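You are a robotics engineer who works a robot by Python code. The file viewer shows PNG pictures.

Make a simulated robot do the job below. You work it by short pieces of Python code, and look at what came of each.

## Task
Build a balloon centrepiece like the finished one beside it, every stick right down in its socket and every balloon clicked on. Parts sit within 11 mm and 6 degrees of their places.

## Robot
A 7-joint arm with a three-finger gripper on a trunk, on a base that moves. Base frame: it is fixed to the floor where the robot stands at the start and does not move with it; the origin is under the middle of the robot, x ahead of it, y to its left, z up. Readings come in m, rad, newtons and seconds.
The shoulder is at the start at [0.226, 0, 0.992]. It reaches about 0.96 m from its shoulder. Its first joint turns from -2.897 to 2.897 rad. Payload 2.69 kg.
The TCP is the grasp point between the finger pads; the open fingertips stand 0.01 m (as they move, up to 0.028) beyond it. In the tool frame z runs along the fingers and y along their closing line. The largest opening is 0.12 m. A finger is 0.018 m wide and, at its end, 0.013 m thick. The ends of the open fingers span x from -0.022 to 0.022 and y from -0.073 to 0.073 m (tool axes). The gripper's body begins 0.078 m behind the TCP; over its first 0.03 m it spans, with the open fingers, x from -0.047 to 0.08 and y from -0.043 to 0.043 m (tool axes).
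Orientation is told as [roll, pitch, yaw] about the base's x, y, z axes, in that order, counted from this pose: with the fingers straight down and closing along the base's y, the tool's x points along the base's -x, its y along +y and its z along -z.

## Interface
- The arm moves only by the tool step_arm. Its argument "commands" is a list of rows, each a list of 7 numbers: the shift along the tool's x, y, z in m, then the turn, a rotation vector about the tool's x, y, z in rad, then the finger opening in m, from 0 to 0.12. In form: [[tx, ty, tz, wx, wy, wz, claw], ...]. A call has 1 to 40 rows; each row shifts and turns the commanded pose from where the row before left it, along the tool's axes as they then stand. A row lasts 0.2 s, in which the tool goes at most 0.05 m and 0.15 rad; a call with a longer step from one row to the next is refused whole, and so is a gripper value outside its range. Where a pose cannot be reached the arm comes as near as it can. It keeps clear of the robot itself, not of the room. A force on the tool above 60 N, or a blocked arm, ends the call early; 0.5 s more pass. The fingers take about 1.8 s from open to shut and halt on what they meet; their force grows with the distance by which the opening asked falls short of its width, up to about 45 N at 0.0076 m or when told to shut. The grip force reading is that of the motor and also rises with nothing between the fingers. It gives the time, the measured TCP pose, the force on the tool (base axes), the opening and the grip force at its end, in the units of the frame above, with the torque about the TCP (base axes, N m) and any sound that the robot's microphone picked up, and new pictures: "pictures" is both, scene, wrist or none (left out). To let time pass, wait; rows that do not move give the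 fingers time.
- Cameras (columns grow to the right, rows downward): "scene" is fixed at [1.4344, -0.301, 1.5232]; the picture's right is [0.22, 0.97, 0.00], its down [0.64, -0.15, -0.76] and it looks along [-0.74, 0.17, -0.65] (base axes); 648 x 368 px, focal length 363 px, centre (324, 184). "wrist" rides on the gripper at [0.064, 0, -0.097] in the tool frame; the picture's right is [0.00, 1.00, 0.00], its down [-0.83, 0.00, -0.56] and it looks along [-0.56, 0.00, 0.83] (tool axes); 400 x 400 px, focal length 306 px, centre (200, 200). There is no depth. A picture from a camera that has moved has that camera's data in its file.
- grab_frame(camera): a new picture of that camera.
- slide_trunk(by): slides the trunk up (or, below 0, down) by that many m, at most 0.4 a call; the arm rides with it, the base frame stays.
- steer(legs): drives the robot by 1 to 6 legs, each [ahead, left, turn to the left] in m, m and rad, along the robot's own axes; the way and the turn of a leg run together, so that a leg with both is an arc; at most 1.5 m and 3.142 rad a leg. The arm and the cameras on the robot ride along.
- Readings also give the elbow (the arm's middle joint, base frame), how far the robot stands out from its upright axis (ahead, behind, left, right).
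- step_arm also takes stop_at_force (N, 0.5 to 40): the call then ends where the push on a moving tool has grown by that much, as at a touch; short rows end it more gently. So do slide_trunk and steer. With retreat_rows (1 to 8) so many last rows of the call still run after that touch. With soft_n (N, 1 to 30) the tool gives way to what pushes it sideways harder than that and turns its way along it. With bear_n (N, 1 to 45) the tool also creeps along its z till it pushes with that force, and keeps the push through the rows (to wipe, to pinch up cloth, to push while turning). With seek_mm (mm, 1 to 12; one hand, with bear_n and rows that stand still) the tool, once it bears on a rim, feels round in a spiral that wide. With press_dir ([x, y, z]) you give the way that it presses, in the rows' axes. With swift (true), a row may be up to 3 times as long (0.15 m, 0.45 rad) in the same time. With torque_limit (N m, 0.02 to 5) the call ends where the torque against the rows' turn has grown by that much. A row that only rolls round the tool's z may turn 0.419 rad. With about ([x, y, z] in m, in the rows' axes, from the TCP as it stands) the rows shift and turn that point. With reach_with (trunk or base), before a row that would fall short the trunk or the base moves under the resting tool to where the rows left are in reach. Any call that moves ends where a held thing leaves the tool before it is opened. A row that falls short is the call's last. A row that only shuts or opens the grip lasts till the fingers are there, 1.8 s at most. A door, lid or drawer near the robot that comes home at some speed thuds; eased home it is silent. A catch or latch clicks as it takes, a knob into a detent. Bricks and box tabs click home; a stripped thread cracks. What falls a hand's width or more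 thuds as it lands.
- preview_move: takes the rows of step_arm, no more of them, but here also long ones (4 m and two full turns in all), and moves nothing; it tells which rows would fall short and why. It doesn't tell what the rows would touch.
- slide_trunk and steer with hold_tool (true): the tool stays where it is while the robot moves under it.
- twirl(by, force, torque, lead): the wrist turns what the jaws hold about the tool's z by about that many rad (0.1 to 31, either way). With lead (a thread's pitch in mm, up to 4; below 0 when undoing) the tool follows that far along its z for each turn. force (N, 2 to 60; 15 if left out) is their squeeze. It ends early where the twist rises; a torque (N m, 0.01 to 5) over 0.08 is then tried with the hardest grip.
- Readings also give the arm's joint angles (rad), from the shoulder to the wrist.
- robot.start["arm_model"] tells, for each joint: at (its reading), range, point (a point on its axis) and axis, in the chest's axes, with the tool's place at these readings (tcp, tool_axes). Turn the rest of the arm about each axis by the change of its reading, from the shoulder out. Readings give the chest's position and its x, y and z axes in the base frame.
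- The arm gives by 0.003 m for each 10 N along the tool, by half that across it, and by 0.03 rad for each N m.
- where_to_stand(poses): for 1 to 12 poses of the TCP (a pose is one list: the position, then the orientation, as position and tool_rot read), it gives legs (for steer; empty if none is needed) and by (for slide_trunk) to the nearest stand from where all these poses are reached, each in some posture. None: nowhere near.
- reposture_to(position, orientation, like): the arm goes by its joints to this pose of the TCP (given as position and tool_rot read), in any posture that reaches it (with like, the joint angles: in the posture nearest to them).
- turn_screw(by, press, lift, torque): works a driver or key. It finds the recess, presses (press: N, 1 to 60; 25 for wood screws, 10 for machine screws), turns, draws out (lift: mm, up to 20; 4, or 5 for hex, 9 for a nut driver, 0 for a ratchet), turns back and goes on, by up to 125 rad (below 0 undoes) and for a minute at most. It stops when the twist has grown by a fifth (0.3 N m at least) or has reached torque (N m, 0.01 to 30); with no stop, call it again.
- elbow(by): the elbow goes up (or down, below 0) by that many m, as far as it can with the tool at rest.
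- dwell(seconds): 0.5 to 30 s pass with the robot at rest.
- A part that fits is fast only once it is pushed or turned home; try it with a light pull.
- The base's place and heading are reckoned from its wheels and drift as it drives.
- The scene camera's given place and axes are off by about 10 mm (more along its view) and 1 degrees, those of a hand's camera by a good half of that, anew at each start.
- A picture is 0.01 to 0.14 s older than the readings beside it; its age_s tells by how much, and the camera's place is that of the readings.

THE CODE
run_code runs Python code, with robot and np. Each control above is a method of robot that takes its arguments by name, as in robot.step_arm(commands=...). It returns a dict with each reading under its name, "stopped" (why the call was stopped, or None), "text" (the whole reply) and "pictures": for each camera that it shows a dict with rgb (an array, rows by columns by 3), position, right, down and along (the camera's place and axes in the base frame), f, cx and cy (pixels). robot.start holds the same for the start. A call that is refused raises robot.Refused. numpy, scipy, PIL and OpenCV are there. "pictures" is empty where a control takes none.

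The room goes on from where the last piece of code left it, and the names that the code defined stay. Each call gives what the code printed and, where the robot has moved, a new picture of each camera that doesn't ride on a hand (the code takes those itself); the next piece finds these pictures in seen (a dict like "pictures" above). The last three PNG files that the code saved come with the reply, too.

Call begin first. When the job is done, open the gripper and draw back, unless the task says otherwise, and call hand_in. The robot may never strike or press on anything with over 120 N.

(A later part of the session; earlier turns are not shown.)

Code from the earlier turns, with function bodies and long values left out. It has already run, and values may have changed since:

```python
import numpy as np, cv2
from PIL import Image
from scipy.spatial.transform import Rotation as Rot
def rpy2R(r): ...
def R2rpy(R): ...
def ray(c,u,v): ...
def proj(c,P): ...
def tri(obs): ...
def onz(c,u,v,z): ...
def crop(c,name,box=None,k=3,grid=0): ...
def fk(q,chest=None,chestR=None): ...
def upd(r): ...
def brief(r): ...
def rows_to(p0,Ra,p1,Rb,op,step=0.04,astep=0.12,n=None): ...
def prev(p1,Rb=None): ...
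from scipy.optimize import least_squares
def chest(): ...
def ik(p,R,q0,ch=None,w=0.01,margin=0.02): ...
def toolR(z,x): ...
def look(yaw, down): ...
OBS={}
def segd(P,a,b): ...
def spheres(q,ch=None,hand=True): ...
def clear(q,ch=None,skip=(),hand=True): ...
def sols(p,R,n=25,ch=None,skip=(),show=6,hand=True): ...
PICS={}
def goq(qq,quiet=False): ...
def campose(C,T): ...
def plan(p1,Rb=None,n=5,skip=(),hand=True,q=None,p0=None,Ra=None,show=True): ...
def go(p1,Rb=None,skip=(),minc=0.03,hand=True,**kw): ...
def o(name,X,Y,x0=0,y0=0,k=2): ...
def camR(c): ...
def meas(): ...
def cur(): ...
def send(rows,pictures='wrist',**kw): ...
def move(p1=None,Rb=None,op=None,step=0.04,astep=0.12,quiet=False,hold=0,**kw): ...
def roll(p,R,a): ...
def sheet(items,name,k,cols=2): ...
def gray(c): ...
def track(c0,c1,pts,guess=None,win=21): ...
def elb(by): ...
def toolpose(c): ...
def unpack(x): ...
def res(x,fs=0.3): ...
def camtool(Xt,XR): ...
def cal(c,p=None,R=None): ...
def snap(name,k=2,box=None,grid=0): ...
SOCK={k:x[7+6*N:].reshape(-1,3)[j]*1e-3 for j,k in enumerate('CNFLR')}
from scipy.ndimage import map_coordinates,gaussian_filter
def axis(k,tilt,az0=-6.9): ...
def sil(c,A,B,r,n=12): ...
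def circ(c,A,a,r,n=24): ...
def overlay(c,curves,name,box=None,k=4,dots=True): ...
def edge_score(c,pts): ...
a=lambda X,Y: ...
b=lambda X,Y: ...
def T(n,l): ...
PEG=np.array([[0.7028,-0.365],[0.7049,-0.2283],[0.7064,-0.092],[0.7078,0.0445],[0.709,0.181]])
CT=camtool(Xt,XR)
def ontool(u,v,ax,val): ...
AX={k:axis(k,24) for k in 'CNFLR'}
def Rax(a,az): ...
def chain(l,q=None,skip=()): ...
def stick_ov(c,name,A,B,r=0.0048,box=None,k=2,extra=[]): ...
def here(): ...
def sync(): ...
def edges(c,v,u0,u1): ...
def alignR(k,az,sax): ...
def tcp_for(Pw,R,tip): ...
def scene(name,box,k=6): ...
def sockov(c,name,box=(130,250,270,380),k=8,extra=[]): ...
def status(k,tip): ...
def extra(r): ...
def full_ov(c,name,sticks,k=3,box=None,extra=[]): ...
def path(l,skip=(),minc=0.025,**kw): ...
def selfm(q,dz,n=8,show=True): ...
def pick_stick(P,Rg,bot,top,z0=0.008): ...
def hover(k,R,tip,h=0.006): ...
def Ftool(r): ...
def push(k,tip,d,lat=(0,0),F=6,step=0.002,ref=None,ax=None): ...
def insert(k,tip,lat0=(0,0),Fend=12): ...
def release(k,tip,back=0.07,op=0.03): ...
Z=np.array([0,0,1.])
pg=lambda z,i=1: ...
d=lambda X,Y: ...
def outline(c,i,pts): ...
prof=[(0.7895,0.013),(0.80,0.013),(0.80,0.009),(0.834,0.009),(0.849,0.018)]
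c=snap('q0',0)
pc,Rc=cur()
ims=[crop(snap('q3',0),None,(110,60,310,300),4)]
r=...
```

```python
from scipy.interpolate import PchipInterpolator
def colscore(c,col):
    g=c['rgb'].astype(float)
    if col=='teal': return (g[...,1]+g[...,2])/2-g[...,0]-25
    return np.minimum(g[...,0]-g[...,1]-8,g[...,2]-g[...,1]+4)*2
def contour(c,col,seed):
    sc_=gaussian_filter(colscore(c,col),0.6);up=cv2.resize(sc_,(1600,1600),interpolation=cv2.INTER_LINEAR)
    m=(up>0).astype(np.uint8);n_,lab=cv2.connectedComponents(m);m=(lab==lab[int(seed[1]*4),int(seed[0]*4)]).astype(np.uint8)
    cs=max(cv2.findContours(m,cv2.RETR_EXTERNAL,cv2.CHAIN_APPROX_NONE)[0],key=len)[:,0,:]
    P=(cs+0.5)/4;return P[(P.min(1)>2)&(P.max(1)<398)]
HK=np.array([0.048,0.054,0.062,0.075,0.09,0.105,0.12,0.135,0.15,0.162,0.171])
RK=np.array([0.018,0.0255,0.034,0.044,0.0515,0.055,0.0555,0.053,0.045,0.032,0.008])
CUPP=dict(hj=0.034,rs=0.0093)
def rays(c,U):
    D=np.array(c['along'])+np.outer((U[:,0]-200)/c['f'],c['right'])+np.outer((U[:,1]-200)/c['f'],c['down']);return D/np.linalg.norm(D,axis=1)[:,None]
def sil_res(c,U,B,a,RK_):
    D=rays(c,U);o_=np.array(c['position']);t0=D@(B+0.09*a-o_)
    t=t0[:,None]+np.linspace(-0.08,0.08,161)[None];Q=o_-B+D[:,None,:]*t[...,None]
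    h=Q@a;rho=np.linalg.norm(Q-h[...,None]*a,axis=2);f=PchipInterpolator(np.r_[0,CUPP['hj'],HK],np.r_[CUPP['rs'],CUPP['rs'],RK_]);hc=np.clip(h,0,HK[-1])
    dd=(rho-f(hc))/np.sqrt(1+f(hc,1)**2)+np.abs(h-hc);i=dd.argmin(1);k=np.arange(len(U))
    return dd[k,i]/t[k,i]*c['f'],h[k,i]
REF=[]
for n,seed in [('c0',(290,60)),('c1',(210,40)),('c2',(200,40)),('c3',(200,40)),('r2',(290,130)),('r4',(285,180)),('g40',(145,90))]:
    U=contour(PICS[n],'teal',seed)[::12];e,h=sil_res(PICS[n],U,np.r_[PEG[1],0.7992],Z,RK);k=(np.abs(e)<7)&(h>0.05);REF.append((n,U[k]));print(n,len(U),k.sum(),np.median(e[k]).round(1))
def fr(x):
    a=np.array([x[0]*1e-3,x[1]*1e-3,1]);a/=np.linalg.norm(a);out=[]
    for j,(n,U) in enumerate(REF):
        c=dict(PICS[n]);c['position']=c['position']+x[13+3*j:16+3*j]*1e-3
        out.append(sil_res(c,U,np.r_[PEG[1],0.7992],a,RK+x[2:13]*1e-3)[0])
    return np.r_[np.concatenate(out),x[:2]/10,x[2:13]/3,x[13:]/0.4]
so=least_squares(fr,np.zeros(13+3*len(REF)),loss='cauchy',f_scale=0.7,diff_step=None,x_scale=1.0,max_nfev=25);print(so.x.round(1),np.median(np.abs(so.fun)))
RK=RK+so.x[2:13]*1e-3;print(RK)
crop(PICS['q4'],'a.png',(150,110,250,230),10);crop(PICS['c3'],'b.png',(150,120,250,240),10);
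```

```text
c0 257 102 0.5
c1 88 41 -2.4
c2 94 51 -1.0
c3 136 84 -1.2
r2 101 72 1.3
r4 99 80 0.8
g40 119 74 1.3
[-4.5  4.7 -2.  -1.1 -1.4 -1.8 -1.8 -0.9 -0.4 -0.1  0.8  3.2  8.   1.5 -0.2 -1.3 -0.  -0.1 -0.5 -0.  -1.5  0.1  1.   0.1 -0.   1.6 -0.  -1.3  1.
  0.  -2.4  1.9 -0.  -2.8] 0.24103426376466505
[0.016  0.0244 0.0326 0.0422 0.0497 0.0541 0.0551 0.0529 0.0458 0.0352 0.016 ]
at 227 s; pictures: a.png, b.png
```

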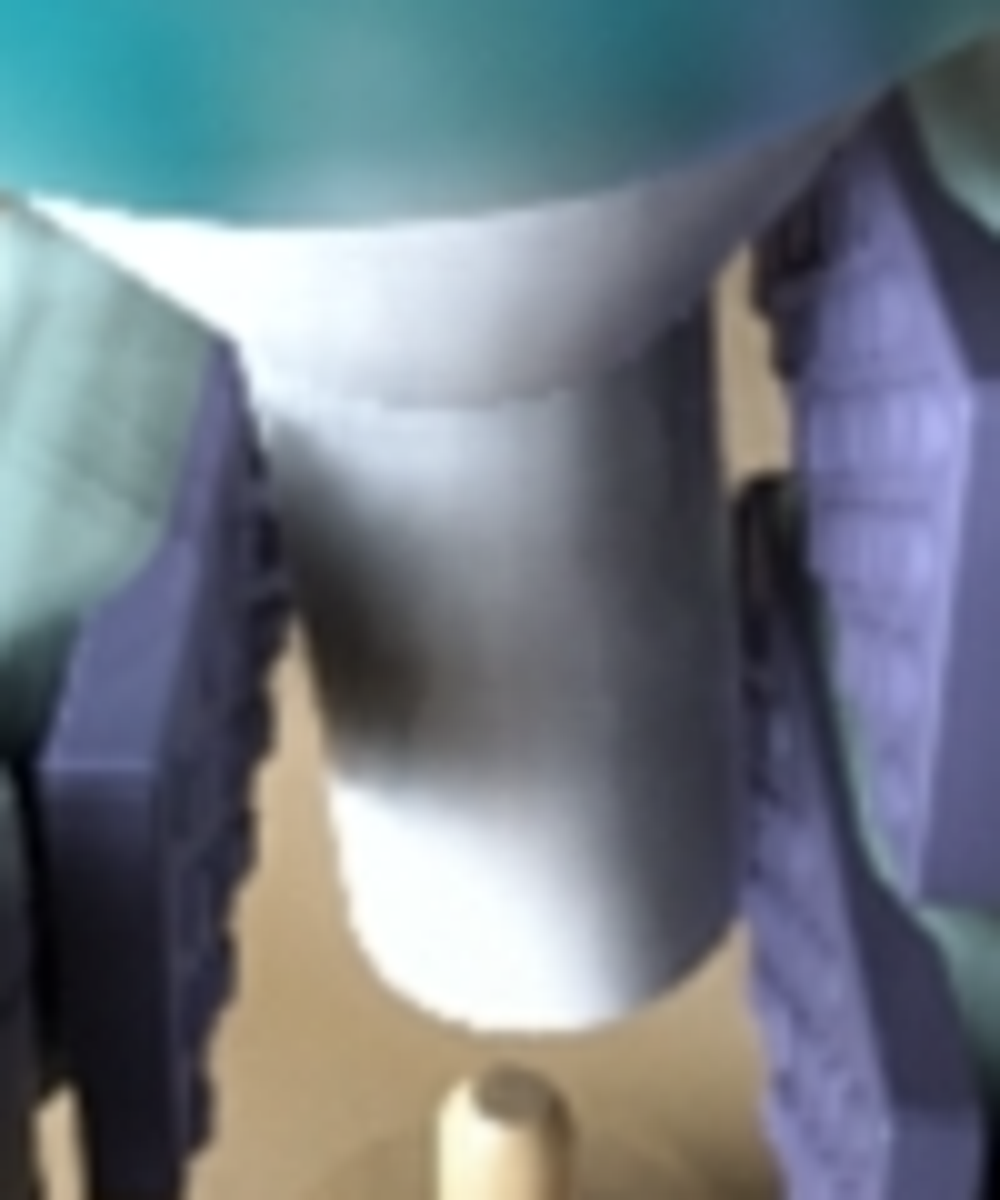

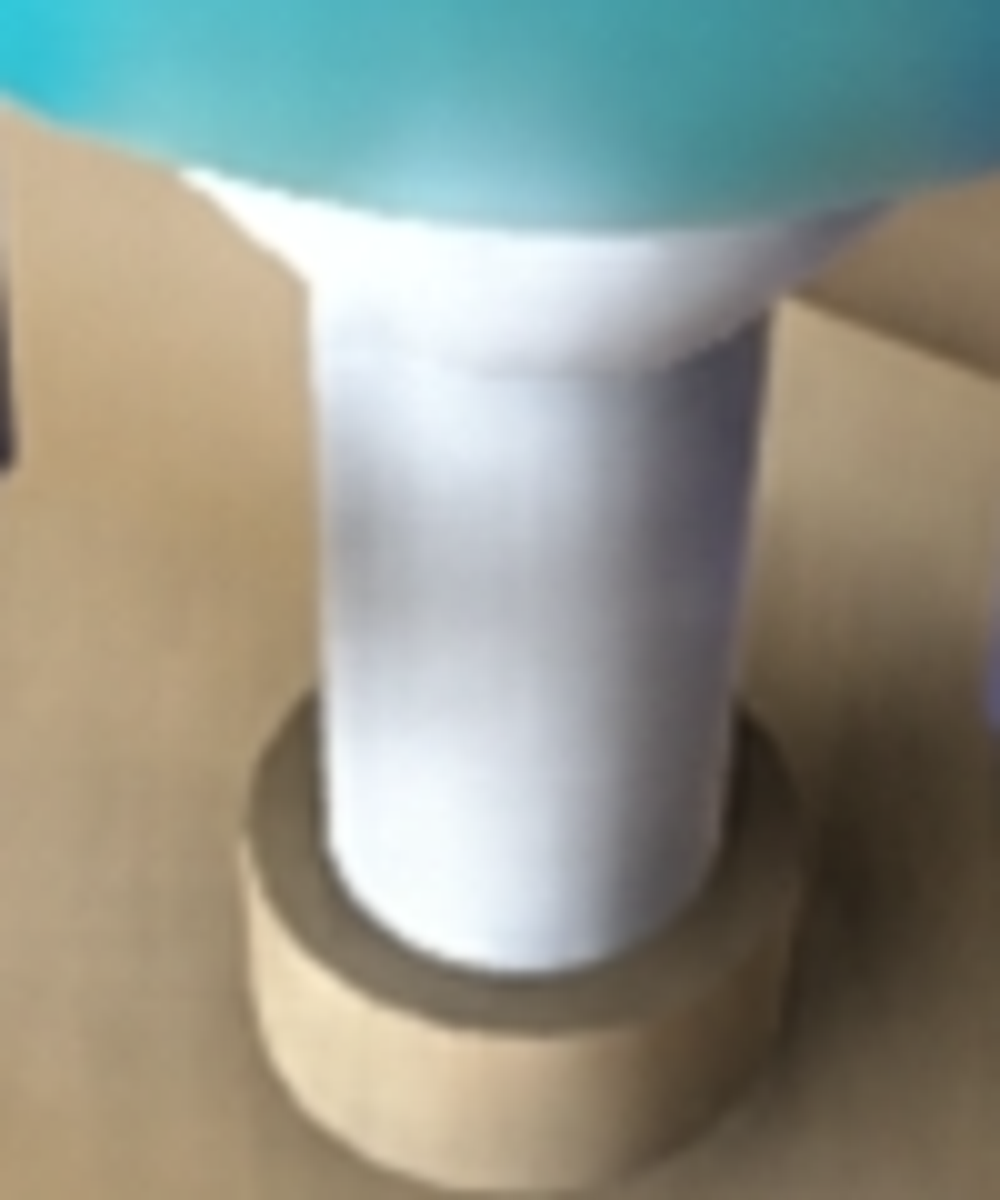

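```python
def arc_res(c,U,B,a,h,r_):
    D=rays(c,U);o_=np.array(c['position']);t=((B+h*a-o_)@a)/(D@a);Q=o_+D*t[:,None]-B-h*a
    return (np.linalg.norm(Q,axis=1)-r_)/t*c['f']*np.abs(D@a)**0.5
def side_res(c,U,B,a,r_):
    D=rays(c,U);o_=np.array(c['position']);n_=np.cross(D,a);n_/=np.linalg.norm(n_,axis=1)[:,None]
    return (np.abs(n_@(B-o_))-r_)/(D@(B+0.015*a-o_))*c['f']
def pts(off,l,k=10): return np.array(off)+np.array(l,float)/k
def refine(c,U,B,a):  # snap outline points to the strongest colour edge across the outline
    return U
def cup_res(c,Fe,B,a,sh):
    return np.r_[arc_res(c,Fe['bot'],B,a,0,sh[0]),side_res(c,Fe['side'],B,a,sh[0]),arc_res(c,Fe['jun'],B,a,sh[1],sh[0])*0.6,sil_res(c,Fe['out'],B,a,RK+sh[2])[0]*0.7]
def ctool(c): d_=dict(CT);d_['rgb']=c['rgb'];return d_
def far_out(c,col,seed):
    U=contour(c,col,seed)[::25];return U[((U[:,0]<140)|(U[:,0]>275))&(U[:,1]<135)]
F3=dict(bot=pts((150,120),[(340,880),(420,945),(530,973),(630,950),(705,875)]),side=pts((150,120),[(313,330),(322,600),(328,820),(773,330),(750,560),(727,800)]),jun=pts((150,120),[(430,360),(540,378),(650,368),(720,342)]),out=np.r_[pts((150,120),[(0,100),(185,168),(360,215),(540,234),(700,228),(890,200),(1000,172)]),far_out(PICS['c3'],'teal',(200,40))])
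c=PICS['c3'];B3=c['tR'].T@(np.r_[PEG[1],0.7992]-c['tp']);a3=c['tR'].T@Z
def mk(x,B,a):
    aa=a+np.array([0,x[3],x[4]])*1e-3;return B+x[:3]*1e-3,aa/np.linalg.norm(aa)
def f3(x):
    B,a=mk(x,B3,a3);return np.r_[cup_res(ctool(c),F3,B,a,np.array([0.0093,0.034,0])+x[5:]*1e-3)/0.3,x[:3]/0.6,x[3:5]/8,x[5:]/2]
so=least_squares(f3,np.zeros(8),loss='soft_l1');print(so.x.round(2),np.abs(so.fun).mean());SH=np.array([0.0093,0.034,0])+so.x[5:]*1e-3;print(SH,B3,a3)
def fitcup(c,Fe,B0_,a0,sig=2.5):
    def f(x):
        B,a=mk(x,B0_,a0);return np.r_[cup_res(ctool(c),Fe,B,a,SH)/0.3,x[:3]/sig,x[3:5]/150]
    so=least_squares(f,np.zeros(5),loss='soft_l1');B,a=mk(so.x,B0_,a0)
    print('fit',so.x.round(1),'+-',np.sqrt(np.diag(np.linalg.inv(so.jac.T@so.jac))).round(1),'res',np.abs(so.fun).mean().round(2),'\nB',B,'a',a,'pitch %.1f roll %.1f'%(np.degrees(np.arctan2(-a[2],a[0])),np.degrees(np.arcsin(-a[1]))));return B,a
F4=dict(bot=pts((150,110),[(375,965),(450,1018),(545,1036),(640,1015),(715,950)]),side=pts((150,110),[(305,640),(330,780),(348,900),(715,300),(725,430),(730,490)]),jun=pts((150,110),[(330,395),(450,410),(560,392),(640,355)]),out=np.r_[pts((150,110),[(30,195),(170,222),(330,231),(500,215),(660,175),(800,125),(1000,35)]),far_out(PICS['q4'],'teal',(200,40))])
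CB,CA=fitcup(PICS['q4'],F4,np.array([-0.022,0.0015,0.018]),np.array([0.96,-0.14,-0.24]))
c=PICS['q4'];print('bottom in world',c['tp']+c['tR']@CB,'peg',onz(c,150+51.2,110+109.5,0.817),PEG[1])
```

```text
[ -1.69  -0.24   2.92 -20.53  -8.92  -0.06   1.19  -0.73] 3.074847117096724
[ 0.0092  0.0352 -0.0007] [-0.0226  0.0009  0.018 ] [ 0.9699  0.0033 -0.2435]
fit [ 1.3  0.4  0.8 -0.9 16.7] +- [0.2 0.1 0.3 1.5 1.8] res 3.45 
B [-0.0207  0.0019  0.0188] a [ 0.9642 -0.1415 -0.2243] pitch 13.1 roll 8.1
bottom in world [ 0.7079 -0.2333  0.8298] peg [ 0.7047 -0.2329  0.817 ] [ 0.7052 -0.2305]
at 227 s; pictures: none, as the robot has not moved
```

```python
def shape_curves(c,B,a):
    f=PchipInterpolator(np.r_[0,CUPP['hj'],HK],np.r_[CUPP['rs'],CUPP['rs'],RK])
    return [circ(c,B+h*a,a,float(f(h)),90 if h>0.04 else 40) for h in(0,0.035,0.055,0.065,0.075,0.085,0.095)]
print(cup_res(ctool(PICS['q4']),F4,CB,CA,SH).round(1));B,a=mk(so.x,B3,a3);print(cup_res(ctool(PICS['c3']),F3,B,a,SH).round(1))
A=overlay(ctool(PICS['q4']),shape_curves(CT,CB,CA),None,(0,0,400,240),3);B_=overlay(ctool(PICS['c3']),shape_curves(CT,B,a),None,(0,0,400,240),3)
for im,Fe in((A,F4),(B_,F3)):
    for P in Fe['out']: cv2.circle(im,(int(P[0]*3),int(P[1]*3)),3,(255,255,0),-1)
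Image.fromarray(np.vstack([A,B_])).save('a.png')
```

```text
[  0.5   0.    0.1  -0.2  -1.4  -0.8  -0.    1.1   0.5   0.3   0.3   0.    0.5   1.    1.1   0.3  -0.8  -9.3 -14.   -3.6   2.8   4.    0.1   0.
   0.1   0.2   0.1  -0.   -0.   -0.2  -0.3  -0.2  -0.1  -0.1   0.    0.   -0.    0.    0.1   0.   -0.2  -0.1   0.    0.1   0.3  -1.9  -2.1  -2.
  -1.9  -2.   -1.6  -1.5  -1.1  -0.4   0.2   0.5   0.9   1.1   2.    3.1]
[  0.8  -0.1   0.1  -0.2  -0.7  -0.9  -0.2   0.6   0.4   0.1  -0.2  -0.4  -0.3   0.2   0.6  -0.1   0.   -4.8 -15.8  -5.5   1.7   2.    0.2   0.1
   0.3   0.2   0.3   0.1   0.1   0.1  -0.1   0.2   0.2  -0.   -0.1  -0.2  -0.2  -0.3  -0.3  -0.3  -0.4  -0.3  -0.   -0.2  -0.2   2.9   3.4   3.
   2.7   2.    0.5   0.2   0.2   0.2  -0.7  -1.4  -1.7  -1.6  -1.1  -1.1  -0.9  -0.6  -0.    0.1   0.1   0.1]
at 227 s; pictures: a.png
```

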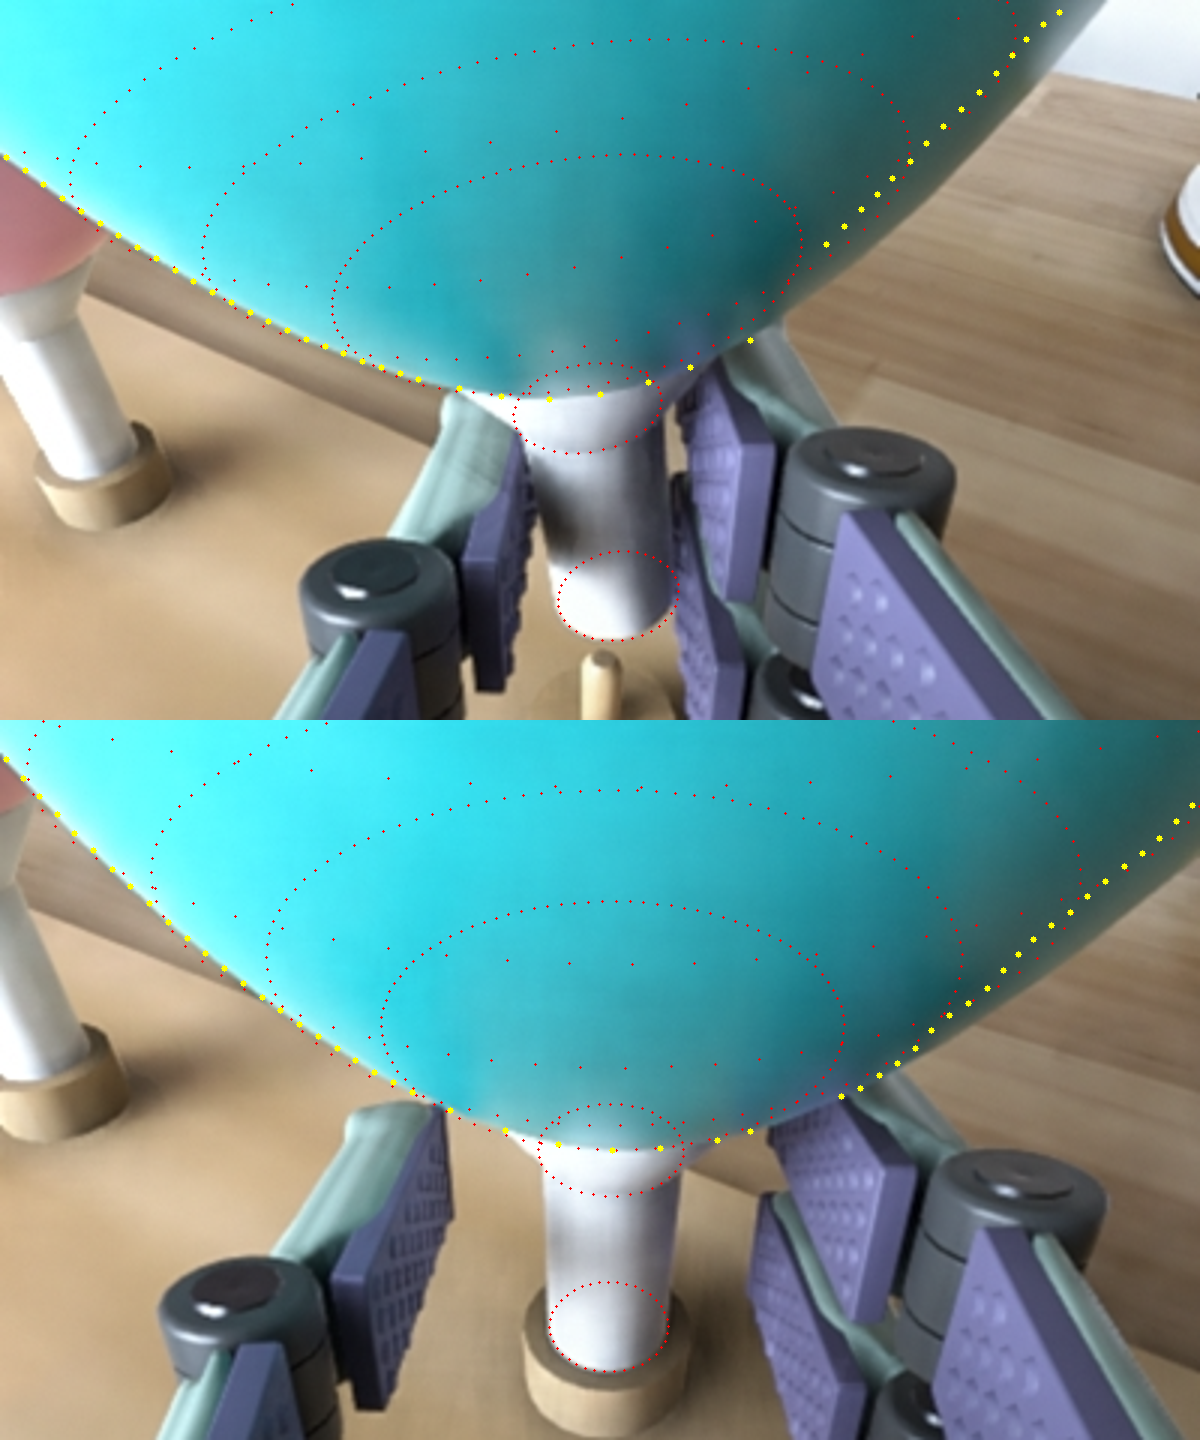

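```python
def sil_res(c,U,B,a,RK_):
    D=rays(c,U);o_=np.array(c['position']);t0=D@(B+0.07*a-o_)
    t=t0[:,None]+np.linspace(-0.06,0.06,241)[None];Q=o_-B+D[:,None,:]*t[...,None]
    h=Q@a;rho=np.linalg.norm(Q-h[...,None]*a,axis=2);f=PchipInterpolator(HK,RK_);hc=np.clip(h,HK[0],HK[-1])
    dd=(rho-f(hc))/np.sqrt(1+f(hc,1)**2)+3*np.abs(h-hc);i=dd.argmin(1);k=np.arange(len(U))
    return dd[k,i]/t[k,i]*c['f'],h[k,i]
def snapedge(c,poly,n=8,w=3.0):
    poly=np.array(poly,float);s_=np.r_[0,np.cumsum(np.linalg.norm(np.diff(poly,axis=0),axis=1))];ts=np.linspace(0,s_[-1],n+2)[1:-1]
    cs=PchipInterpolator(s_,poly);g=gaussian_filter(c['rgb'].astype(float),(0.7,0.7,0));out=[]
    for t in ts:
        P=cs(t);T_=cs(t,1);T_/=np.linalg.norm(T_);N_=np.array([-T_[1],T_[0]]);ds=np.arange(-w-.5,w+.51,0.125)
        v=np.mean([np.stack([map_coordinates(g[...,j],[(P[1]+ds*N_[1]+e*T_[1])-.5,(P[0]+ds*N_[0]+e*T_[0])-.5],order=3,mode='nearest') for j in range(3)],1) for e in(-1.5,0,1.5)],0)
        m=np.linalg.norm(v[8:]-v[:-8],axis=1);out.append(P+N_*ds[4+m.argmax()])
    return np.array(out)
c=PICS['c3']
F3['out']=np.r_[snapedge(c,np.array([(5,40),(130,167),(260,275),(420,375)])/3),snapedge(c,np.array([(1195,146),(1100,213),(1000,282),(900,345)])/3),pts((150,120),[(185,168),(360,215),(540,234),(700,228),(890,200)])]
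c=PICS['q4']
F4['out']=np.r_[snapedge(c,np.array([(5,157),(150,256),(290,331),(440,385)])/3),snapedge(c,np.array([(1102,3),(1030,92),(960,168),(880,243),(790,315)])/3),pts((150,110),[(170,222),(330,231),(500,215),(660,175)])]
def cup_res(c,Fe,B,a,sh):
    return np.r_[arc_res(c,Fe['bot'],B,a,0,sh[0]),side_res(c,Fe['side'],B,a,sh[0]),arc_res(c,Fe['jun'],B,a,sh[1],sh[0])*0.6,sil_res(c,Fe['out'],B,a,RK+np.r_[sh[2:],np.zeros(len(RK)-len(sh)+2)])[0]*0.7]
S00=np.r_[0.0093,0.034,np.zeros(6)]
def f3(x):
    B,a=mk(x,B3,a3);return np.r_[cup_res(ctool(PICS['c3']),F3,B,a,S00+x[5:]*1e-3)/0.3,x[:3]/0.6,x[3:5]/8,x[5:]/2]
so=least_squares(f3,np.zeros(13),loss='soft_l1');print(so.x.round(2),np.abs(so.fun).mean());SH=S00+so.x[5:]*1e-3
CB,CA=fitcup(PICS['q4'],F4,np.array([-0.022,0.0015,0.018]),np.array([0.96,-0.14,-0.24]))
print(cup_res(ctool(PICS['q4']),F4,CB,CA,SH).round(1))
c=PICS['q4'];print('bottom in world',c['tp']+c['tR']@CB,'peg',[onz(c,150+51.2,110+109.5,z) for z in(0.815,0.817,0.819)],onz(c,110+360/4,60+733/4,0.7992),PEG[1])
```

```text
[ 0.12 -0.56  0.17 -2.12 -3.56 -0.31  0.3   1.73  1.04  0.82  0.8   0.92  0.41] 0.40915392728444044
fit [ 2.7 -0.  -1.4 24.3 15.8] +- [0.2 0.1 0.3 1.  1.4] res 0.49 
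B [-0.0193  0.0015  0.0166] a [ 0.9672 -0.1165 -0.2258] pitch 13.1 roll 6.7
[ 0.  -0.2  0.1  0.1 -0.8 -0.6 -0.3  0.4 -0.2 -0.   0.1  0.2  0.1  0.2  0.2  0.1  0.2 -0.2 -0.1  0.1 -0.  -0.1 -0.   0.   0.1  0.  -0.1  0.1  0.
 -0.  -0.4 -0.1 -0.  -0.1 -0.2]
bottom in world [ 0.7061 -0.2338  0.8317] peg [array([ 0.706 , -0.2321,  0.815 ]), array([ 0.7047, -0.2329,  0.817 ]), array([ 0.7033, -0.2337,  0.819 ])] [ 0.7028 -0.2337  0.7992] [ 0.7052 -0.2305]
at 227 s; pictures: none, as the robot has not moved
```

```python
CB=np.array([-0.0186,0.0015,0.0158])
tF=T('F tip',[o('f1',623,88,0,0,3),o('f2',712,450,0,0,3)]);sF=T('F shoulder',[o('f1',618,221,0,0,3),o('f2',686,510,0,0,3)])
for P_ in(tF,sF):
    d_=P_-SOCK['F'];print(np.linalg.norm(d_),np.degrees(np.arccos(d_[2]/np.linalg.norm(d_))),np.degrees(np.arctan2(d_[1],d_[0])))
def stick_tip(k,L,tilt=25.3,az0=-6.9):
    piv=SOCK[k]-0.018*AX[k];a=axis(k,tilt,az0);return piv+(L+0.018)*a,a
tF2,aF=stick_tip('F',0.1062);print(tF2,[proj(PICS[n],tF2)*3 for n in('f1','f2')])
def alignR2(aw,az,at):
    # tool rotation that lays the held axis 'at' on the world axis aw, with fingers pointing at azimuth az
    v=np.cross(at,[1,0,0]);Q=Rot.from_rotvec(v/np.linalg.norm(v)*np.arccos(at[0])).as_matrix();R=Rax(aw,az)@Q
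    for i in range(5):
        e=np.radians(az)-np.arctan2(R[1,2],R[0,2]);R=Rot.from_rotvec(aw*e*0.8).as_matrix()@R
    return R
RFb=alignR2(aF,20,CA);print(RFb@CA,aF,RFb[:,2])
del OBS['b1']
p,R=cur()
l=[(p+[-0.015,-0.008,0.05],R),(p+[-0.015,-0.008,0.21],look(40,14)),([0.86,-0.40,1.10],look(35,14)),([1.0,-0.40,1.06],look(25,25)),(tcp_for(tF2+0.03*aF,RFb,CB),RFb)]
chain(l+[(tcp_for(tF2-0.02*aF,RFb,CB),RFb)],skip=('F',));
```

```text
F tip [ 1.0889 -0.3802  0.9457] 0.6
F shoulder [ 1.079  -0.38    0.9299] 0.6
0.10693918965018788 22.675248291404053 -10.681281446172534
0.08856531710648187 20.806369192042947 -13.588785041648851
[ 1.0938 -0.3781  0.9429] [array([620.2855,  87.3458]), array([715.3434, 448.87  ])]
[ 0.4243 -0.0513  0.9041] [ 0.4243 -0.0513  0.9041] [ 0.7586  0.2761 -0.5901]
plan (0.013, 'b0-fing') err 0.0000 [ 0.56  1.82 -1.91  2.35  0.03 -1.14 -1.22] elb [ 0.51 -0.7   1.11]
plan (0.023, 'b0-fing') err 0.0000 [ 0.81  2.14 -1.52  2.32  0.44 -0.7  -1.32] elb [ 0.42 -0.73  1.23]
plan (0.081, 'b0t-palm') err 0.0002 [ 0.93  2.14 -1.69  1.83  0.57 -0.16 -1.57] elb [ 0.4  -0.76  1.23]
plan (0.116, 'L-fing') err 0.0004 [ 0.52  2.01 -1.85  1.24  1.63 -0.38 -2.65] elb [ 0.49 -0.67  1.18]
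plan (0.096, 'b0t-fore') err 0.0853 [-0.02  1.68 -1.47  0.22  1.62 -0.72 -2.98] elb [ 0.55 -0.49  1.08]
plan (0.077, 'L-fing') err 0.0683 [ 0.06  1.63 -1.46  0.39  1.54 -0.72 -2.88] elb [ 0.55 -0.52  1.06]
at 227 s; pictures: none, as the robot has not moved
```

```python
p,R=cur()
l=[(p+[-0.012,-0.004,0.05],R),(p+[-0.015,-0.004,0.13],look(40,8)),(p+[0.0,-0.02,0.20],look(50,0)),([0.78,-0.42,1.08],look(55,0))]
chain(l)
```

```text
plan (0.014, 'b0-fing') err 0.0000 [ 0.54  1.82 -1.91  2.34  0.04 -1.14 -1.22] elb [ 0.51 -0.69  1.11]
plan (0.02, 'b0-fing') err 0.0000 [ 0.7   1.91 -1.76  2.36 -0.01 -0.89 -1.21] elb [ 0.47 -0.73  1.15]
plan (0.039, 'b0t-palm') err 0.0000 [ 0.87  1.83 -1.62  2.29 -0.19 -0.54 -1.17] elb [ 0.44 -0.78  1.12]
plan (0.045, 'b0t-palm') err 0.0000 [ 1.14  1.62 -1.48  1.96 -0.29  0.17 -1.2 ] elb [ 0.37 -0.85  1.06]
at 227 s; pictures: none, as the robot has not moved
```

```python
l=[(p+[-0.012,-0.004,0.05],R),(p+[-0.015,-0.004,0.13],look(40,8)),(p+[0.0,-0.02,0.23],look(48,0)),([0.78,-0.42,1.10],look(55,0))]
r=path(l[:2],minc=0.01,stop_at_force=4)
if r: r=path(l[2:],minc=0.02)
if r:
    snap('d0',0);Sa=robot.grab_frame(camera='scene')['pictures']['scene'];print(r['robot x, y, heading'])
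    r=upd(robot.steer(legs=[[0.09,0,0]]));brief(r);print(r['robot x, y, heading'],extra(r));sync()
    c=snap('d1',0);full_ov(c,'a.png',{'L':0.165,'F':0.086})
```

```text
plan (0.014, 'b0-fing') err 0.0000 [ 0.54  1.82 -1.91  2.34  0.04 -1.14 -1.22] elb [ 0.51 -0.69  1.11]
plan (0.021, 'b0-fing') err 0.0000 [ 0.7   1.9  -1.76  2.36 -0.01 -0.89 -1.22] elb [ 0.47 -0.73  1.14]
t 233.4 p [0.6758, -0.2446, 0.984] rot [-0.016, 1.432, -2.462] F [0.3, -0.4, -0.2] T [0.01, 0.02, -0.03] op 0.0209 g 24.2 
   q [0.7, 1.908, -1.766, 2.379, -0.014, -0.906, -1.203] elb [0.4721, -0.7315, 1.1451] trunk [-0.611, 0.002] stop None {}
plan (0.043, 'b0t-palm') err 0.0000 [ 0.88  1.91 -1.56  2.29 -0.08 -0.57 -1.16] elb [ 0.43 -0.77  1.15]
plan (0.072, 'b0t-palm') err 0.0000 [ 1.14  1.69 -1.47  1.94 -0.13  0.17 -1.29] elb [ 0.37 -0.84  1.08]
t 236.1 p [0.777, -0.4202, 1.0966] rot [-2.917, 1.568, 1.177] F [0.7, -0.6, 0.4] T [0.01, -0.03, -0.01] op 0.0209 g 22.9 
   q [1.147, 1.676, -1.471, 1.96, -0.175, 0.159, -1.257] elb [0.3641, -0.8458, 1.07] trunk [-0.611, 0.002] stop None {}
[-0.0284, -0.5294, -0.02]
t 237.7 p [0.8665, -0.4209, 1.0962] rot [2.749, 1.566, 0.569] F [-0.5, -0.5, 0.4] T [-0.01, 0.04, 0.02] op 0.0209 g 24.0 
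   q [1.145, 1.672, -1.47, 1.957, -0.176, 0.168, -1.258] elb [0.4557, -0.8478, 1.0717] trunk [-0.608, 0.005] stop None {}
[0.0581, -0.5315, -0.02] []
at 238 s; pictures: scene, a.png
```

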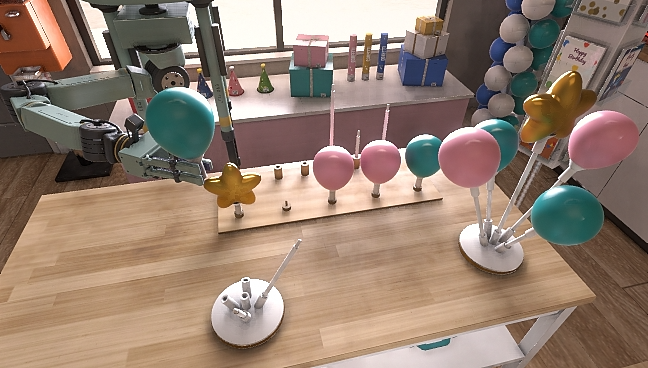

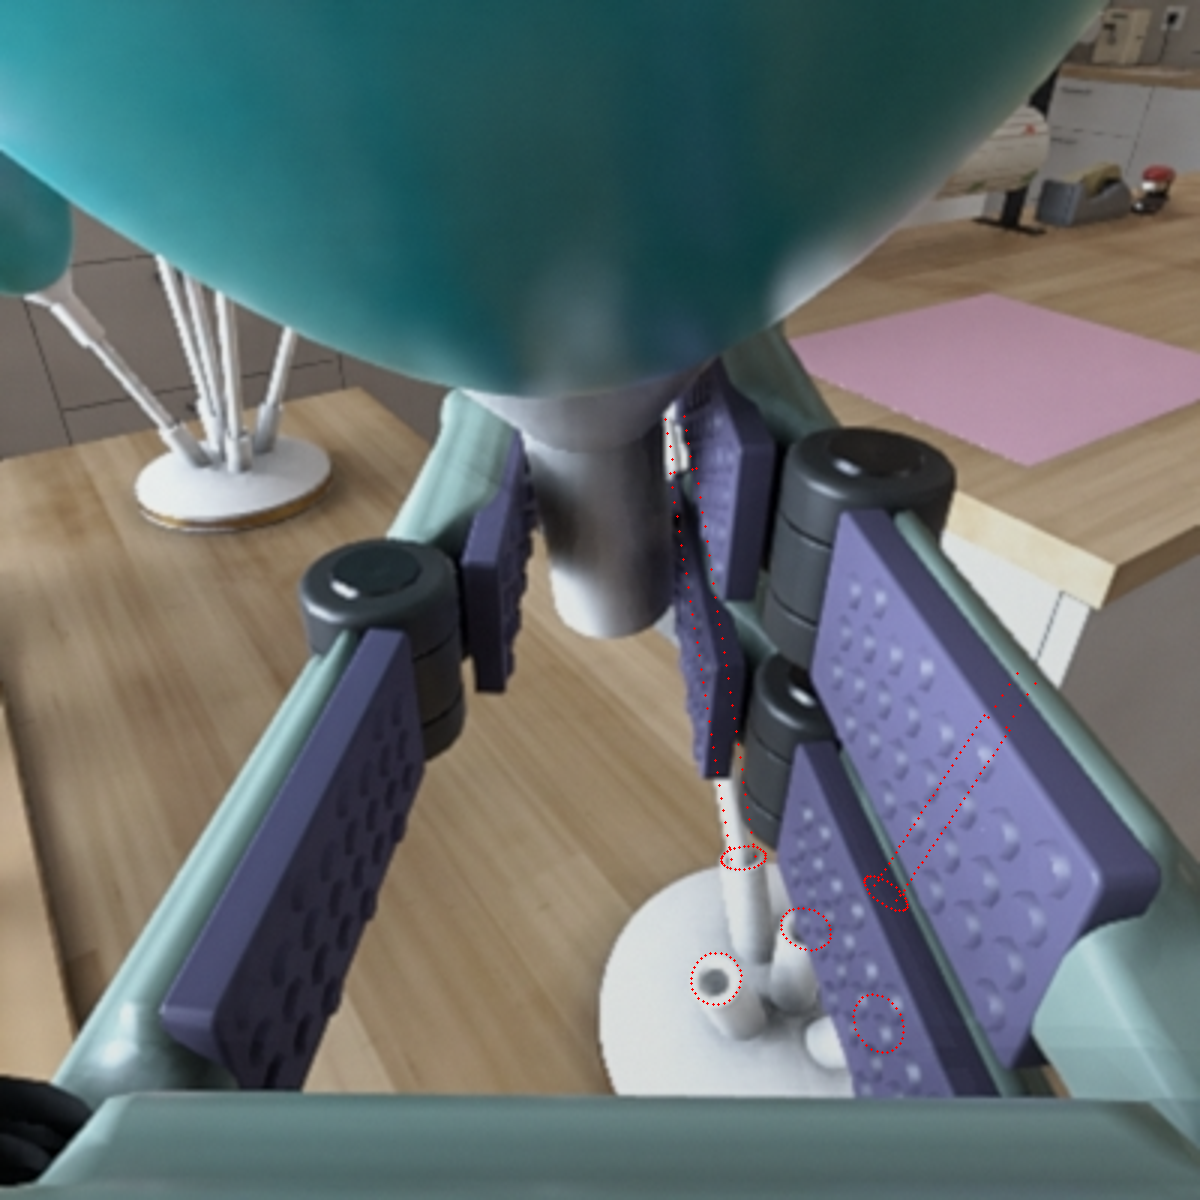

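```python
l=[([0.96,-0.43,1.08],look(45,20)),(tcp_for(tF2+0.05*aF,RFb,CB),RFb),(tcp_for(tF2+0.025*aF,RFb,CB),RFb)]
chain(l+[(tcp_for(tF2-0.02*aF,RFb,CB),RFb)],skip=('F',));
```

```text
plan (0.152, 'b0t-palm') err 0.0000 [ 0.92  2.14 -1.78  1.65 -0.07  0.23 -0.99] elb [ 0.49 -0.76  1.22]
plan (0.109, 'L-palm') err 0.0007 [ 0.26  2.05 -2.17  0.97 -1.06  0.5   0.6 ] elb [ 0.61 -0.59  1.18]
plan (0.099, 'L-palm') err 0.0000 [ 0.27  2.08 -2.23  1.07 -1.1   0.42  0.7 ] elb [ 0.6  -0.6   1.19]
plan (0.077, 'L-fing') err 0.0000 [ 0.25  2.13 -2.38  1.21 -1.18  0.27  0.89] elb [ 0.6  -0.59  1.2 ]
at 238 s; pictures: none, as the robot has not moved
```

```python
r=path(l,skip=('F',),hold=2)
def tip_ov(c,name,tip,a,box=(140,170,270,380),k=6,B=None,A=None):
    cv_=sil(c,tip-0.02*a,tip,0.0035,8)+sil(c,tip-0.09*a,tip-0.02*a,0.005,20)+[circ(c,tip,a,0.0025,12),circ(c,tip-0.02*a,a,0.005,20)]+[circ(c,SOCK[kk],AX[kk],0.0095,30) for kk in SOCK]
    if B is not None: cv_+=[circ(CT,B,A,0.009,40)]
    return overlay(c,cv_,name,box,k)
c=snap('k0',2);tip_ov(c,'a.png',tF2,aF,B=CB,A=CA);
```

```text
plan (0.153, 'b0t-palm') err 0.0000 [ 0.92  2.14 -1.78  1.65 -0.07  0.23 -0.99] elb [ 0.49 -0.76  1.22]
plan (0.109, 'L-palm') err 0.0009 [ 0.27  2.05 -2.15  0.98 -1.09  0.5   0.62] elb [ 0.61 -0.6   1.18]
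plan (0.099, 'L-palm') err 0.0000 [ 0.32  2.02 -2.08  1.08 -1.29  0.49  0.77] elb [ 0.61 -0.61  1.17]
t 241.9 p [1.1041, -0.3816, 0.9882] rot [-0.408, 0.875, 2.977] F [0.0, 0.4, -0.7] T [0.0, -0.03, 0.0] op 0.0209 g 23.9 
   q [0.34, 1.97, -1.984, 1.073, -1.407, 0.536, 0.803] elb [0.6087, -0.6229, 1.1603] trunk [-0.608, 0.005] stop None {}
at 242 s; pictures: scene, k0.png, a.png
```

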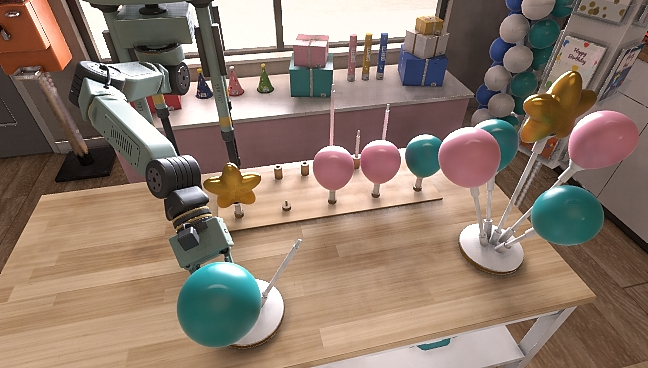

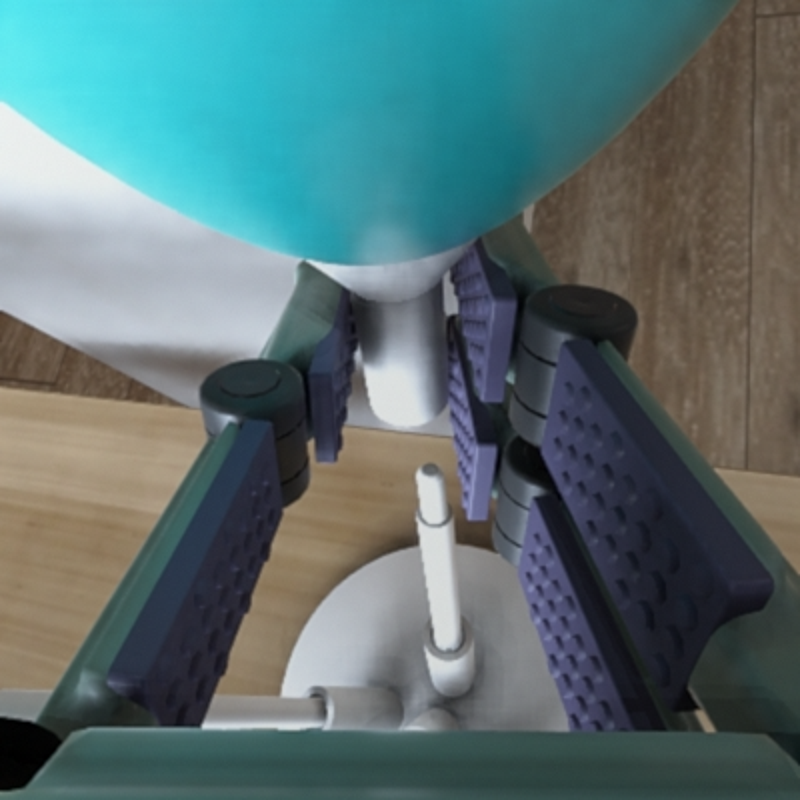

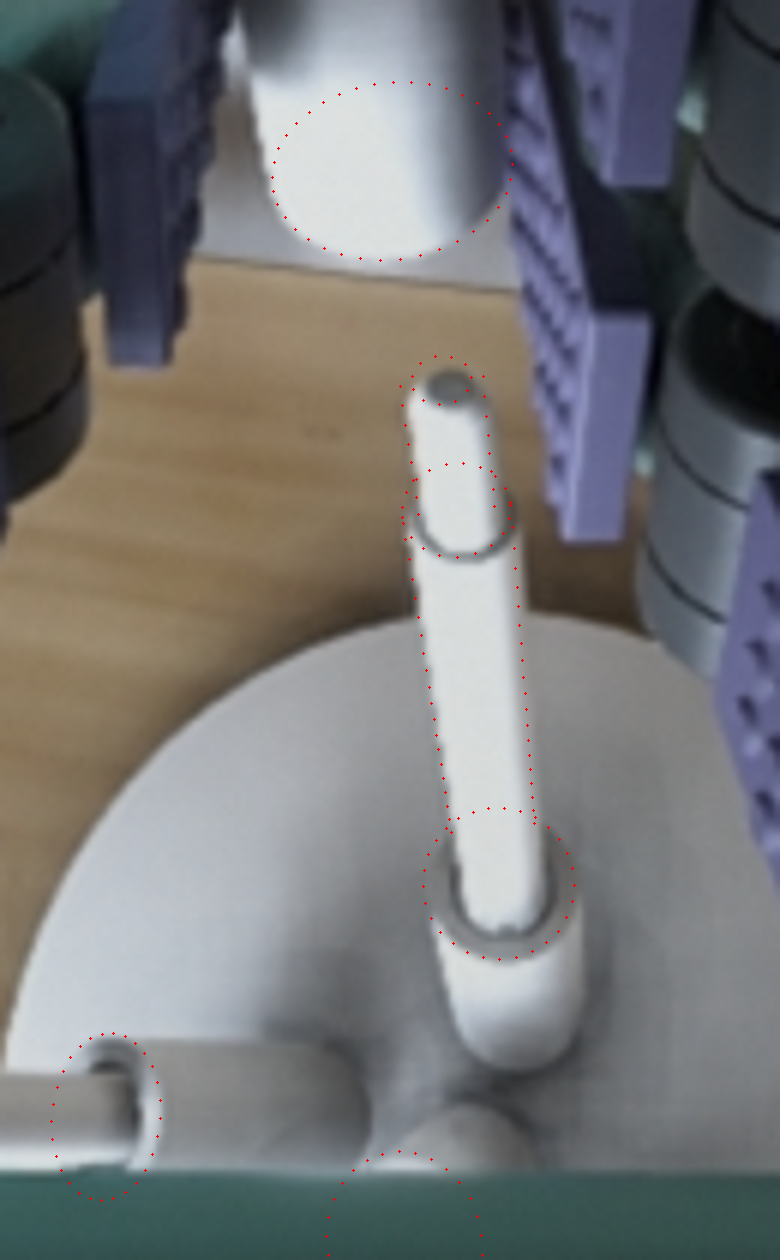

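```python
def on_height(c,u,v,P0,a):
    o_,d_=ray(c,u,v);return o_+d_*((P0-o_)@a)/(d_@a)
print(T('F tip',[o('f1',623,88,0,0,3),o('f2',712,450,0,0,3),o('k0',452,388,140,170,6)]))
tF3=on_height(PICS['k0'],140+452/6,170+388/6,tF2,aF);print(tF3)
def cupstat(tip,a,B,A):
    p,R=here();d_=p+R@B-tip;h=d_@a;off=R.T@(d_-h*a);print('cup above tip %.1f'%(h*1000),'off',(off*1000).round(1),'axis err mrad',(R.T@np.cross(R@A,a)*1000).round(0));return h,off
h,off=cupstat(tF3,aF,CB,CA)
p,R=cur();r=move(p-(h-0.007)*aF-R@off,R,step=0.004,hold=4,stop_at_force=2);cupstat(tF3,aF,CB,CA)
c=snap('k1',0);tip_ov(c,'a.png',tF3,aF,(160,170,250,280),10,B=CB,A=CA);
```

```text
F tip [ 1.0929 -0.3786  0.9432] 1.1
[ 1.0929 -0.3786  0.9432]
[ 1.0932 -0.3791  0.9431]
cup above tip 24.5 off [ 0.3 -2.8  2.7] axis err mrad [-0. -2. -1.]
t 243.9 p [1.0946, -0.3855, 0.9757] rot [-0.409, 0.873, 2.975] F [-0.7, 0.9, 0.3] T [-0.02, -0.02, 0.03] op 0.0209 g 24.1 
   q [0.382, 1.951, -1.953, 1.141, -1.508, 0.532, 0.88] elb [0.6075, -0.6381, 1.1546] trunk [-0.608, 0.005] stop None {}
   err mm/mrad [array([-0.2,  1.3,  1.4]), array([ 1.9, -0.1, -2.1]), array([2.3, 0.2, 1. ])]
cup above tip 9.0 off [-0.1  1.3 -1.2] axis err mrad [-1.  0. -3.]
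at 244 s; pictures: scene, a.png
```

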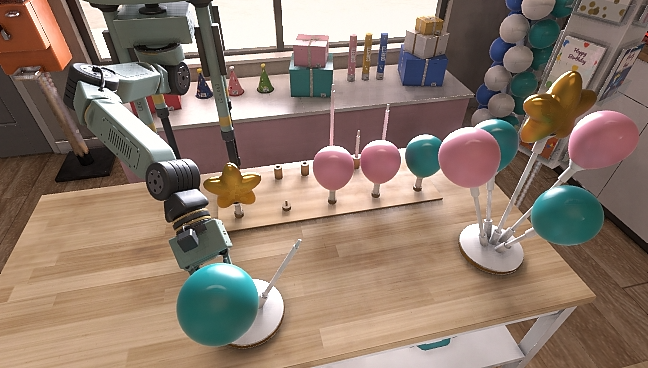

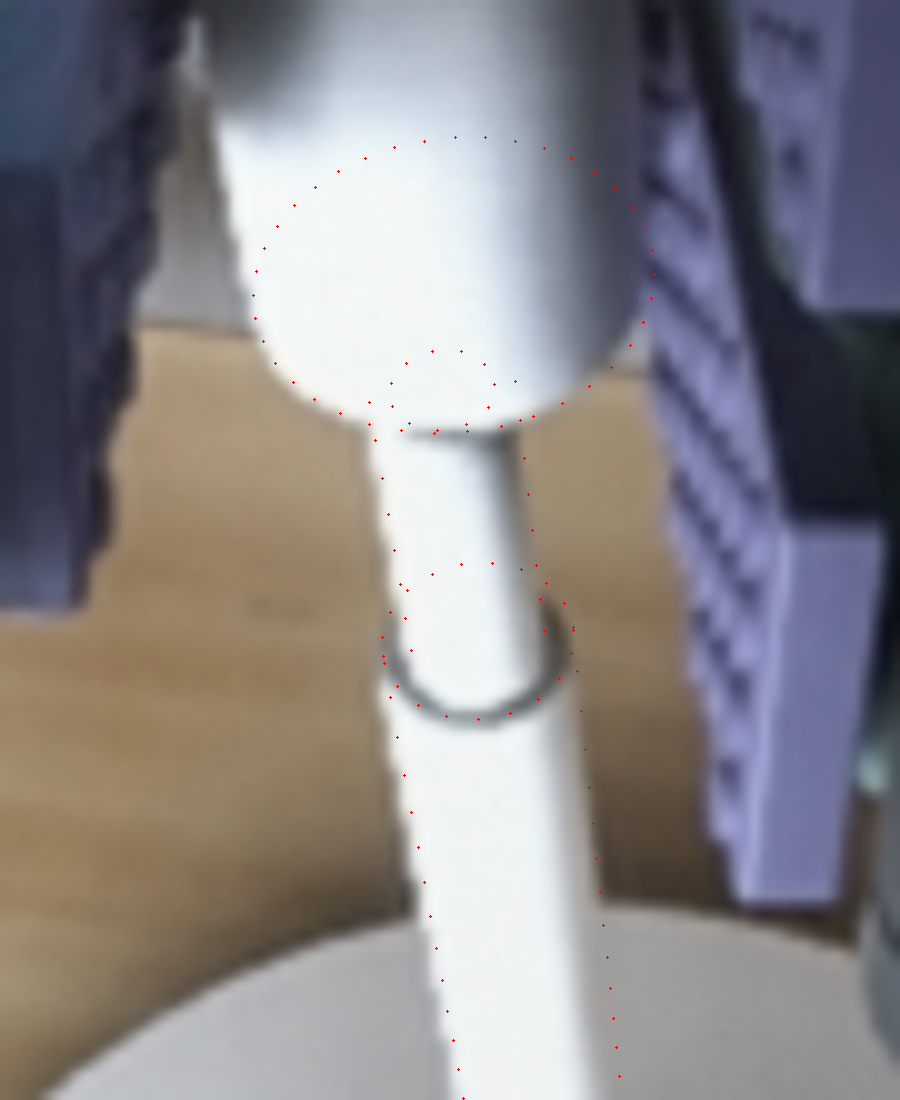

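```python
r,h=push('F',CB,0.006,(-0.0013,0.0007),F=3,ref=tF3,ax=aF)
ims=[]
for i in range(5):
    f=Ftool(r);fa=f@CA
    if r['stopped'] or fa>2.5: break
    fl=f-fa*CA;lat=np.clip(0.0003*fl[1:]*(np.abs(fl[1:])>0.7),-0.0008,0.0008)
    r,h=push('F',CB,0.004,lat,F=4,ref=tF3,ax=aF)
    ims.append(crop(snap('k2',0),None,(160,130,250,280),4))
Image.fromarray(np.hstack(ims)).save('a.png')
```

```text
h 1.9 off [-0.1 -0.8] Ftool [-0.   0.1 -0. ] T [-0.01  0.01  0.  ] op 0.0209 None []
h -2.7 off [-0.2 -1.4] Ftool [-0.2 -0.1  0.2] T [ 0.02  0.03 -0.02] op 0.0209 None []
h -6.8 off [ 0.7 -1.5] Ftool [-0.3 -0.2 -0.1] T [ 0.02  0.01 -0.  ] op 0.0209 None []
h -10.3 off [ 1.6 -2. ] Ftool [-0.3  0.1 -0. ] T [ 0.    0.01 -0.  ] op 0.0209 None []
h -14.4 off [ 1.2 -1.4] Ftool [ 0.3  0.3 -0.2] T [-0.01  0.02 -0.01] op 0.0209 None []
h -19.8 off [ 1.  -1.4] Ftool [-0.1  0.1  0.5] T [ 0.02  0.13 -0.01] op 0.0209 None ['heard: snap']
at 254 s; pictures: scene, a.png
```

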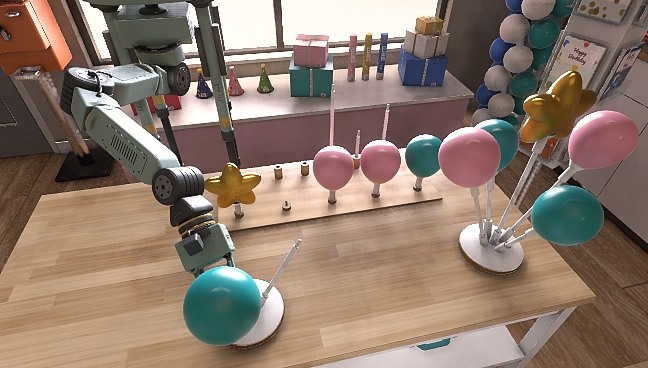

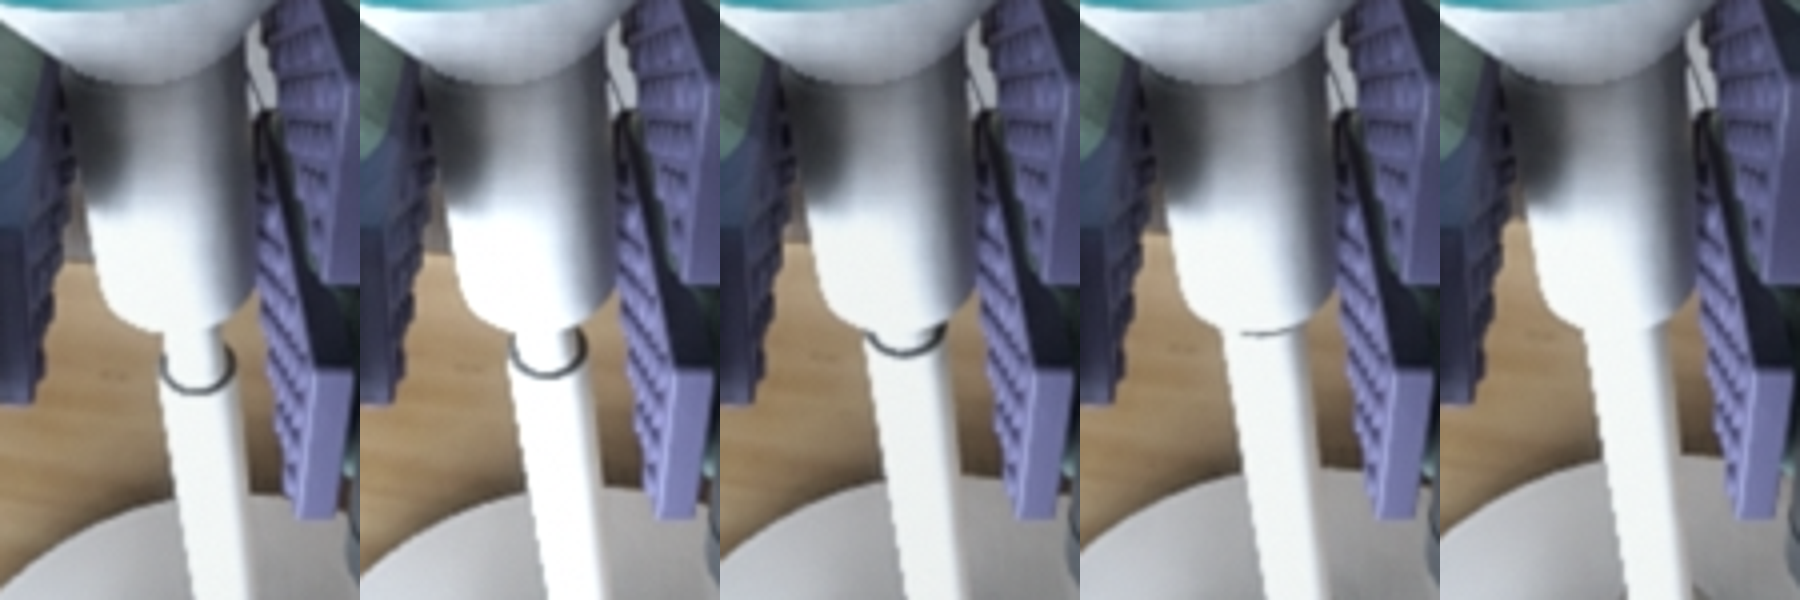

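```python
for i in range(4):
    r,h=push('F',CB,0.002,F=8,ref=tF3,ax=aF)
    if r['stopped'] or Ftool(r)@CA>6: break
r,h=push('F',CB,-0.003,F=20,ref=tF3,ax=aF)
r=move(op=0.046,hold=3,quiet=True);print(Ftool(r),extra(r))
c=snap('k3',2)
p,R=cur();r=move(p-0.065*R[:,2]-0.004*R[:,0],R,step=0.01,hold=2,stop_at_force=3)
c=snap('k4',0);overlay(c,sil(c,SOCK['F'],tF2-0.02*aF,0.005,20)+[circ(c,tF2-0.02*aF,aF,0.009,40),circ(c,tF2+0.014*aF,aF,0.009,40)]+[circ(c,SOCK[kk],AX[kk],0.0095,30) for kk in SOCK],'a.png',None,3);
```

```text
h -19.3 off [ 0.2 -1.1] Ftool [2.1 0.2 0.5] T [-0.01  0.15 -0.03] op 0.0209 None []
h -20.4 off [ 0.4 -1.7] Ftool [ 6.5 -0.4 -0.7] T [-0.06  0.16 -0.07] op 0.0209 None []
h -20.1 off [ 0.1 -1. ] Ftool [1.2 0.2 0.1] T [-0.02  0.06 -0.01] op 0.0209 None []
[-0.1173  0.1104  0.1557] ['mean force: [0.06, -0.05, -0.21]']
t 262.9 p [1.0306, -0.4025, 0.9867] rot [-0.41, 0.872, 2.973] F [-0.6, 0.8, -0.1] T [0.01, 0.0, -0.02] op 0.0463 g 0.0 
   q [0.609, 1.918, -1.71, 1.48, -1.824, 0.677, 1.108] elb [0.5801, -0.7049, 1.147] trunk [-0.608, 0.005] stop None {}
   err mm/mrad [array([-1.2, -1. ,  1.6]), array([ 2.7,  0.8, -3.4]), array([-0.9,  0.1,  1.9])]
at 263 s; pictures: scene, k3.png, a.png
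```

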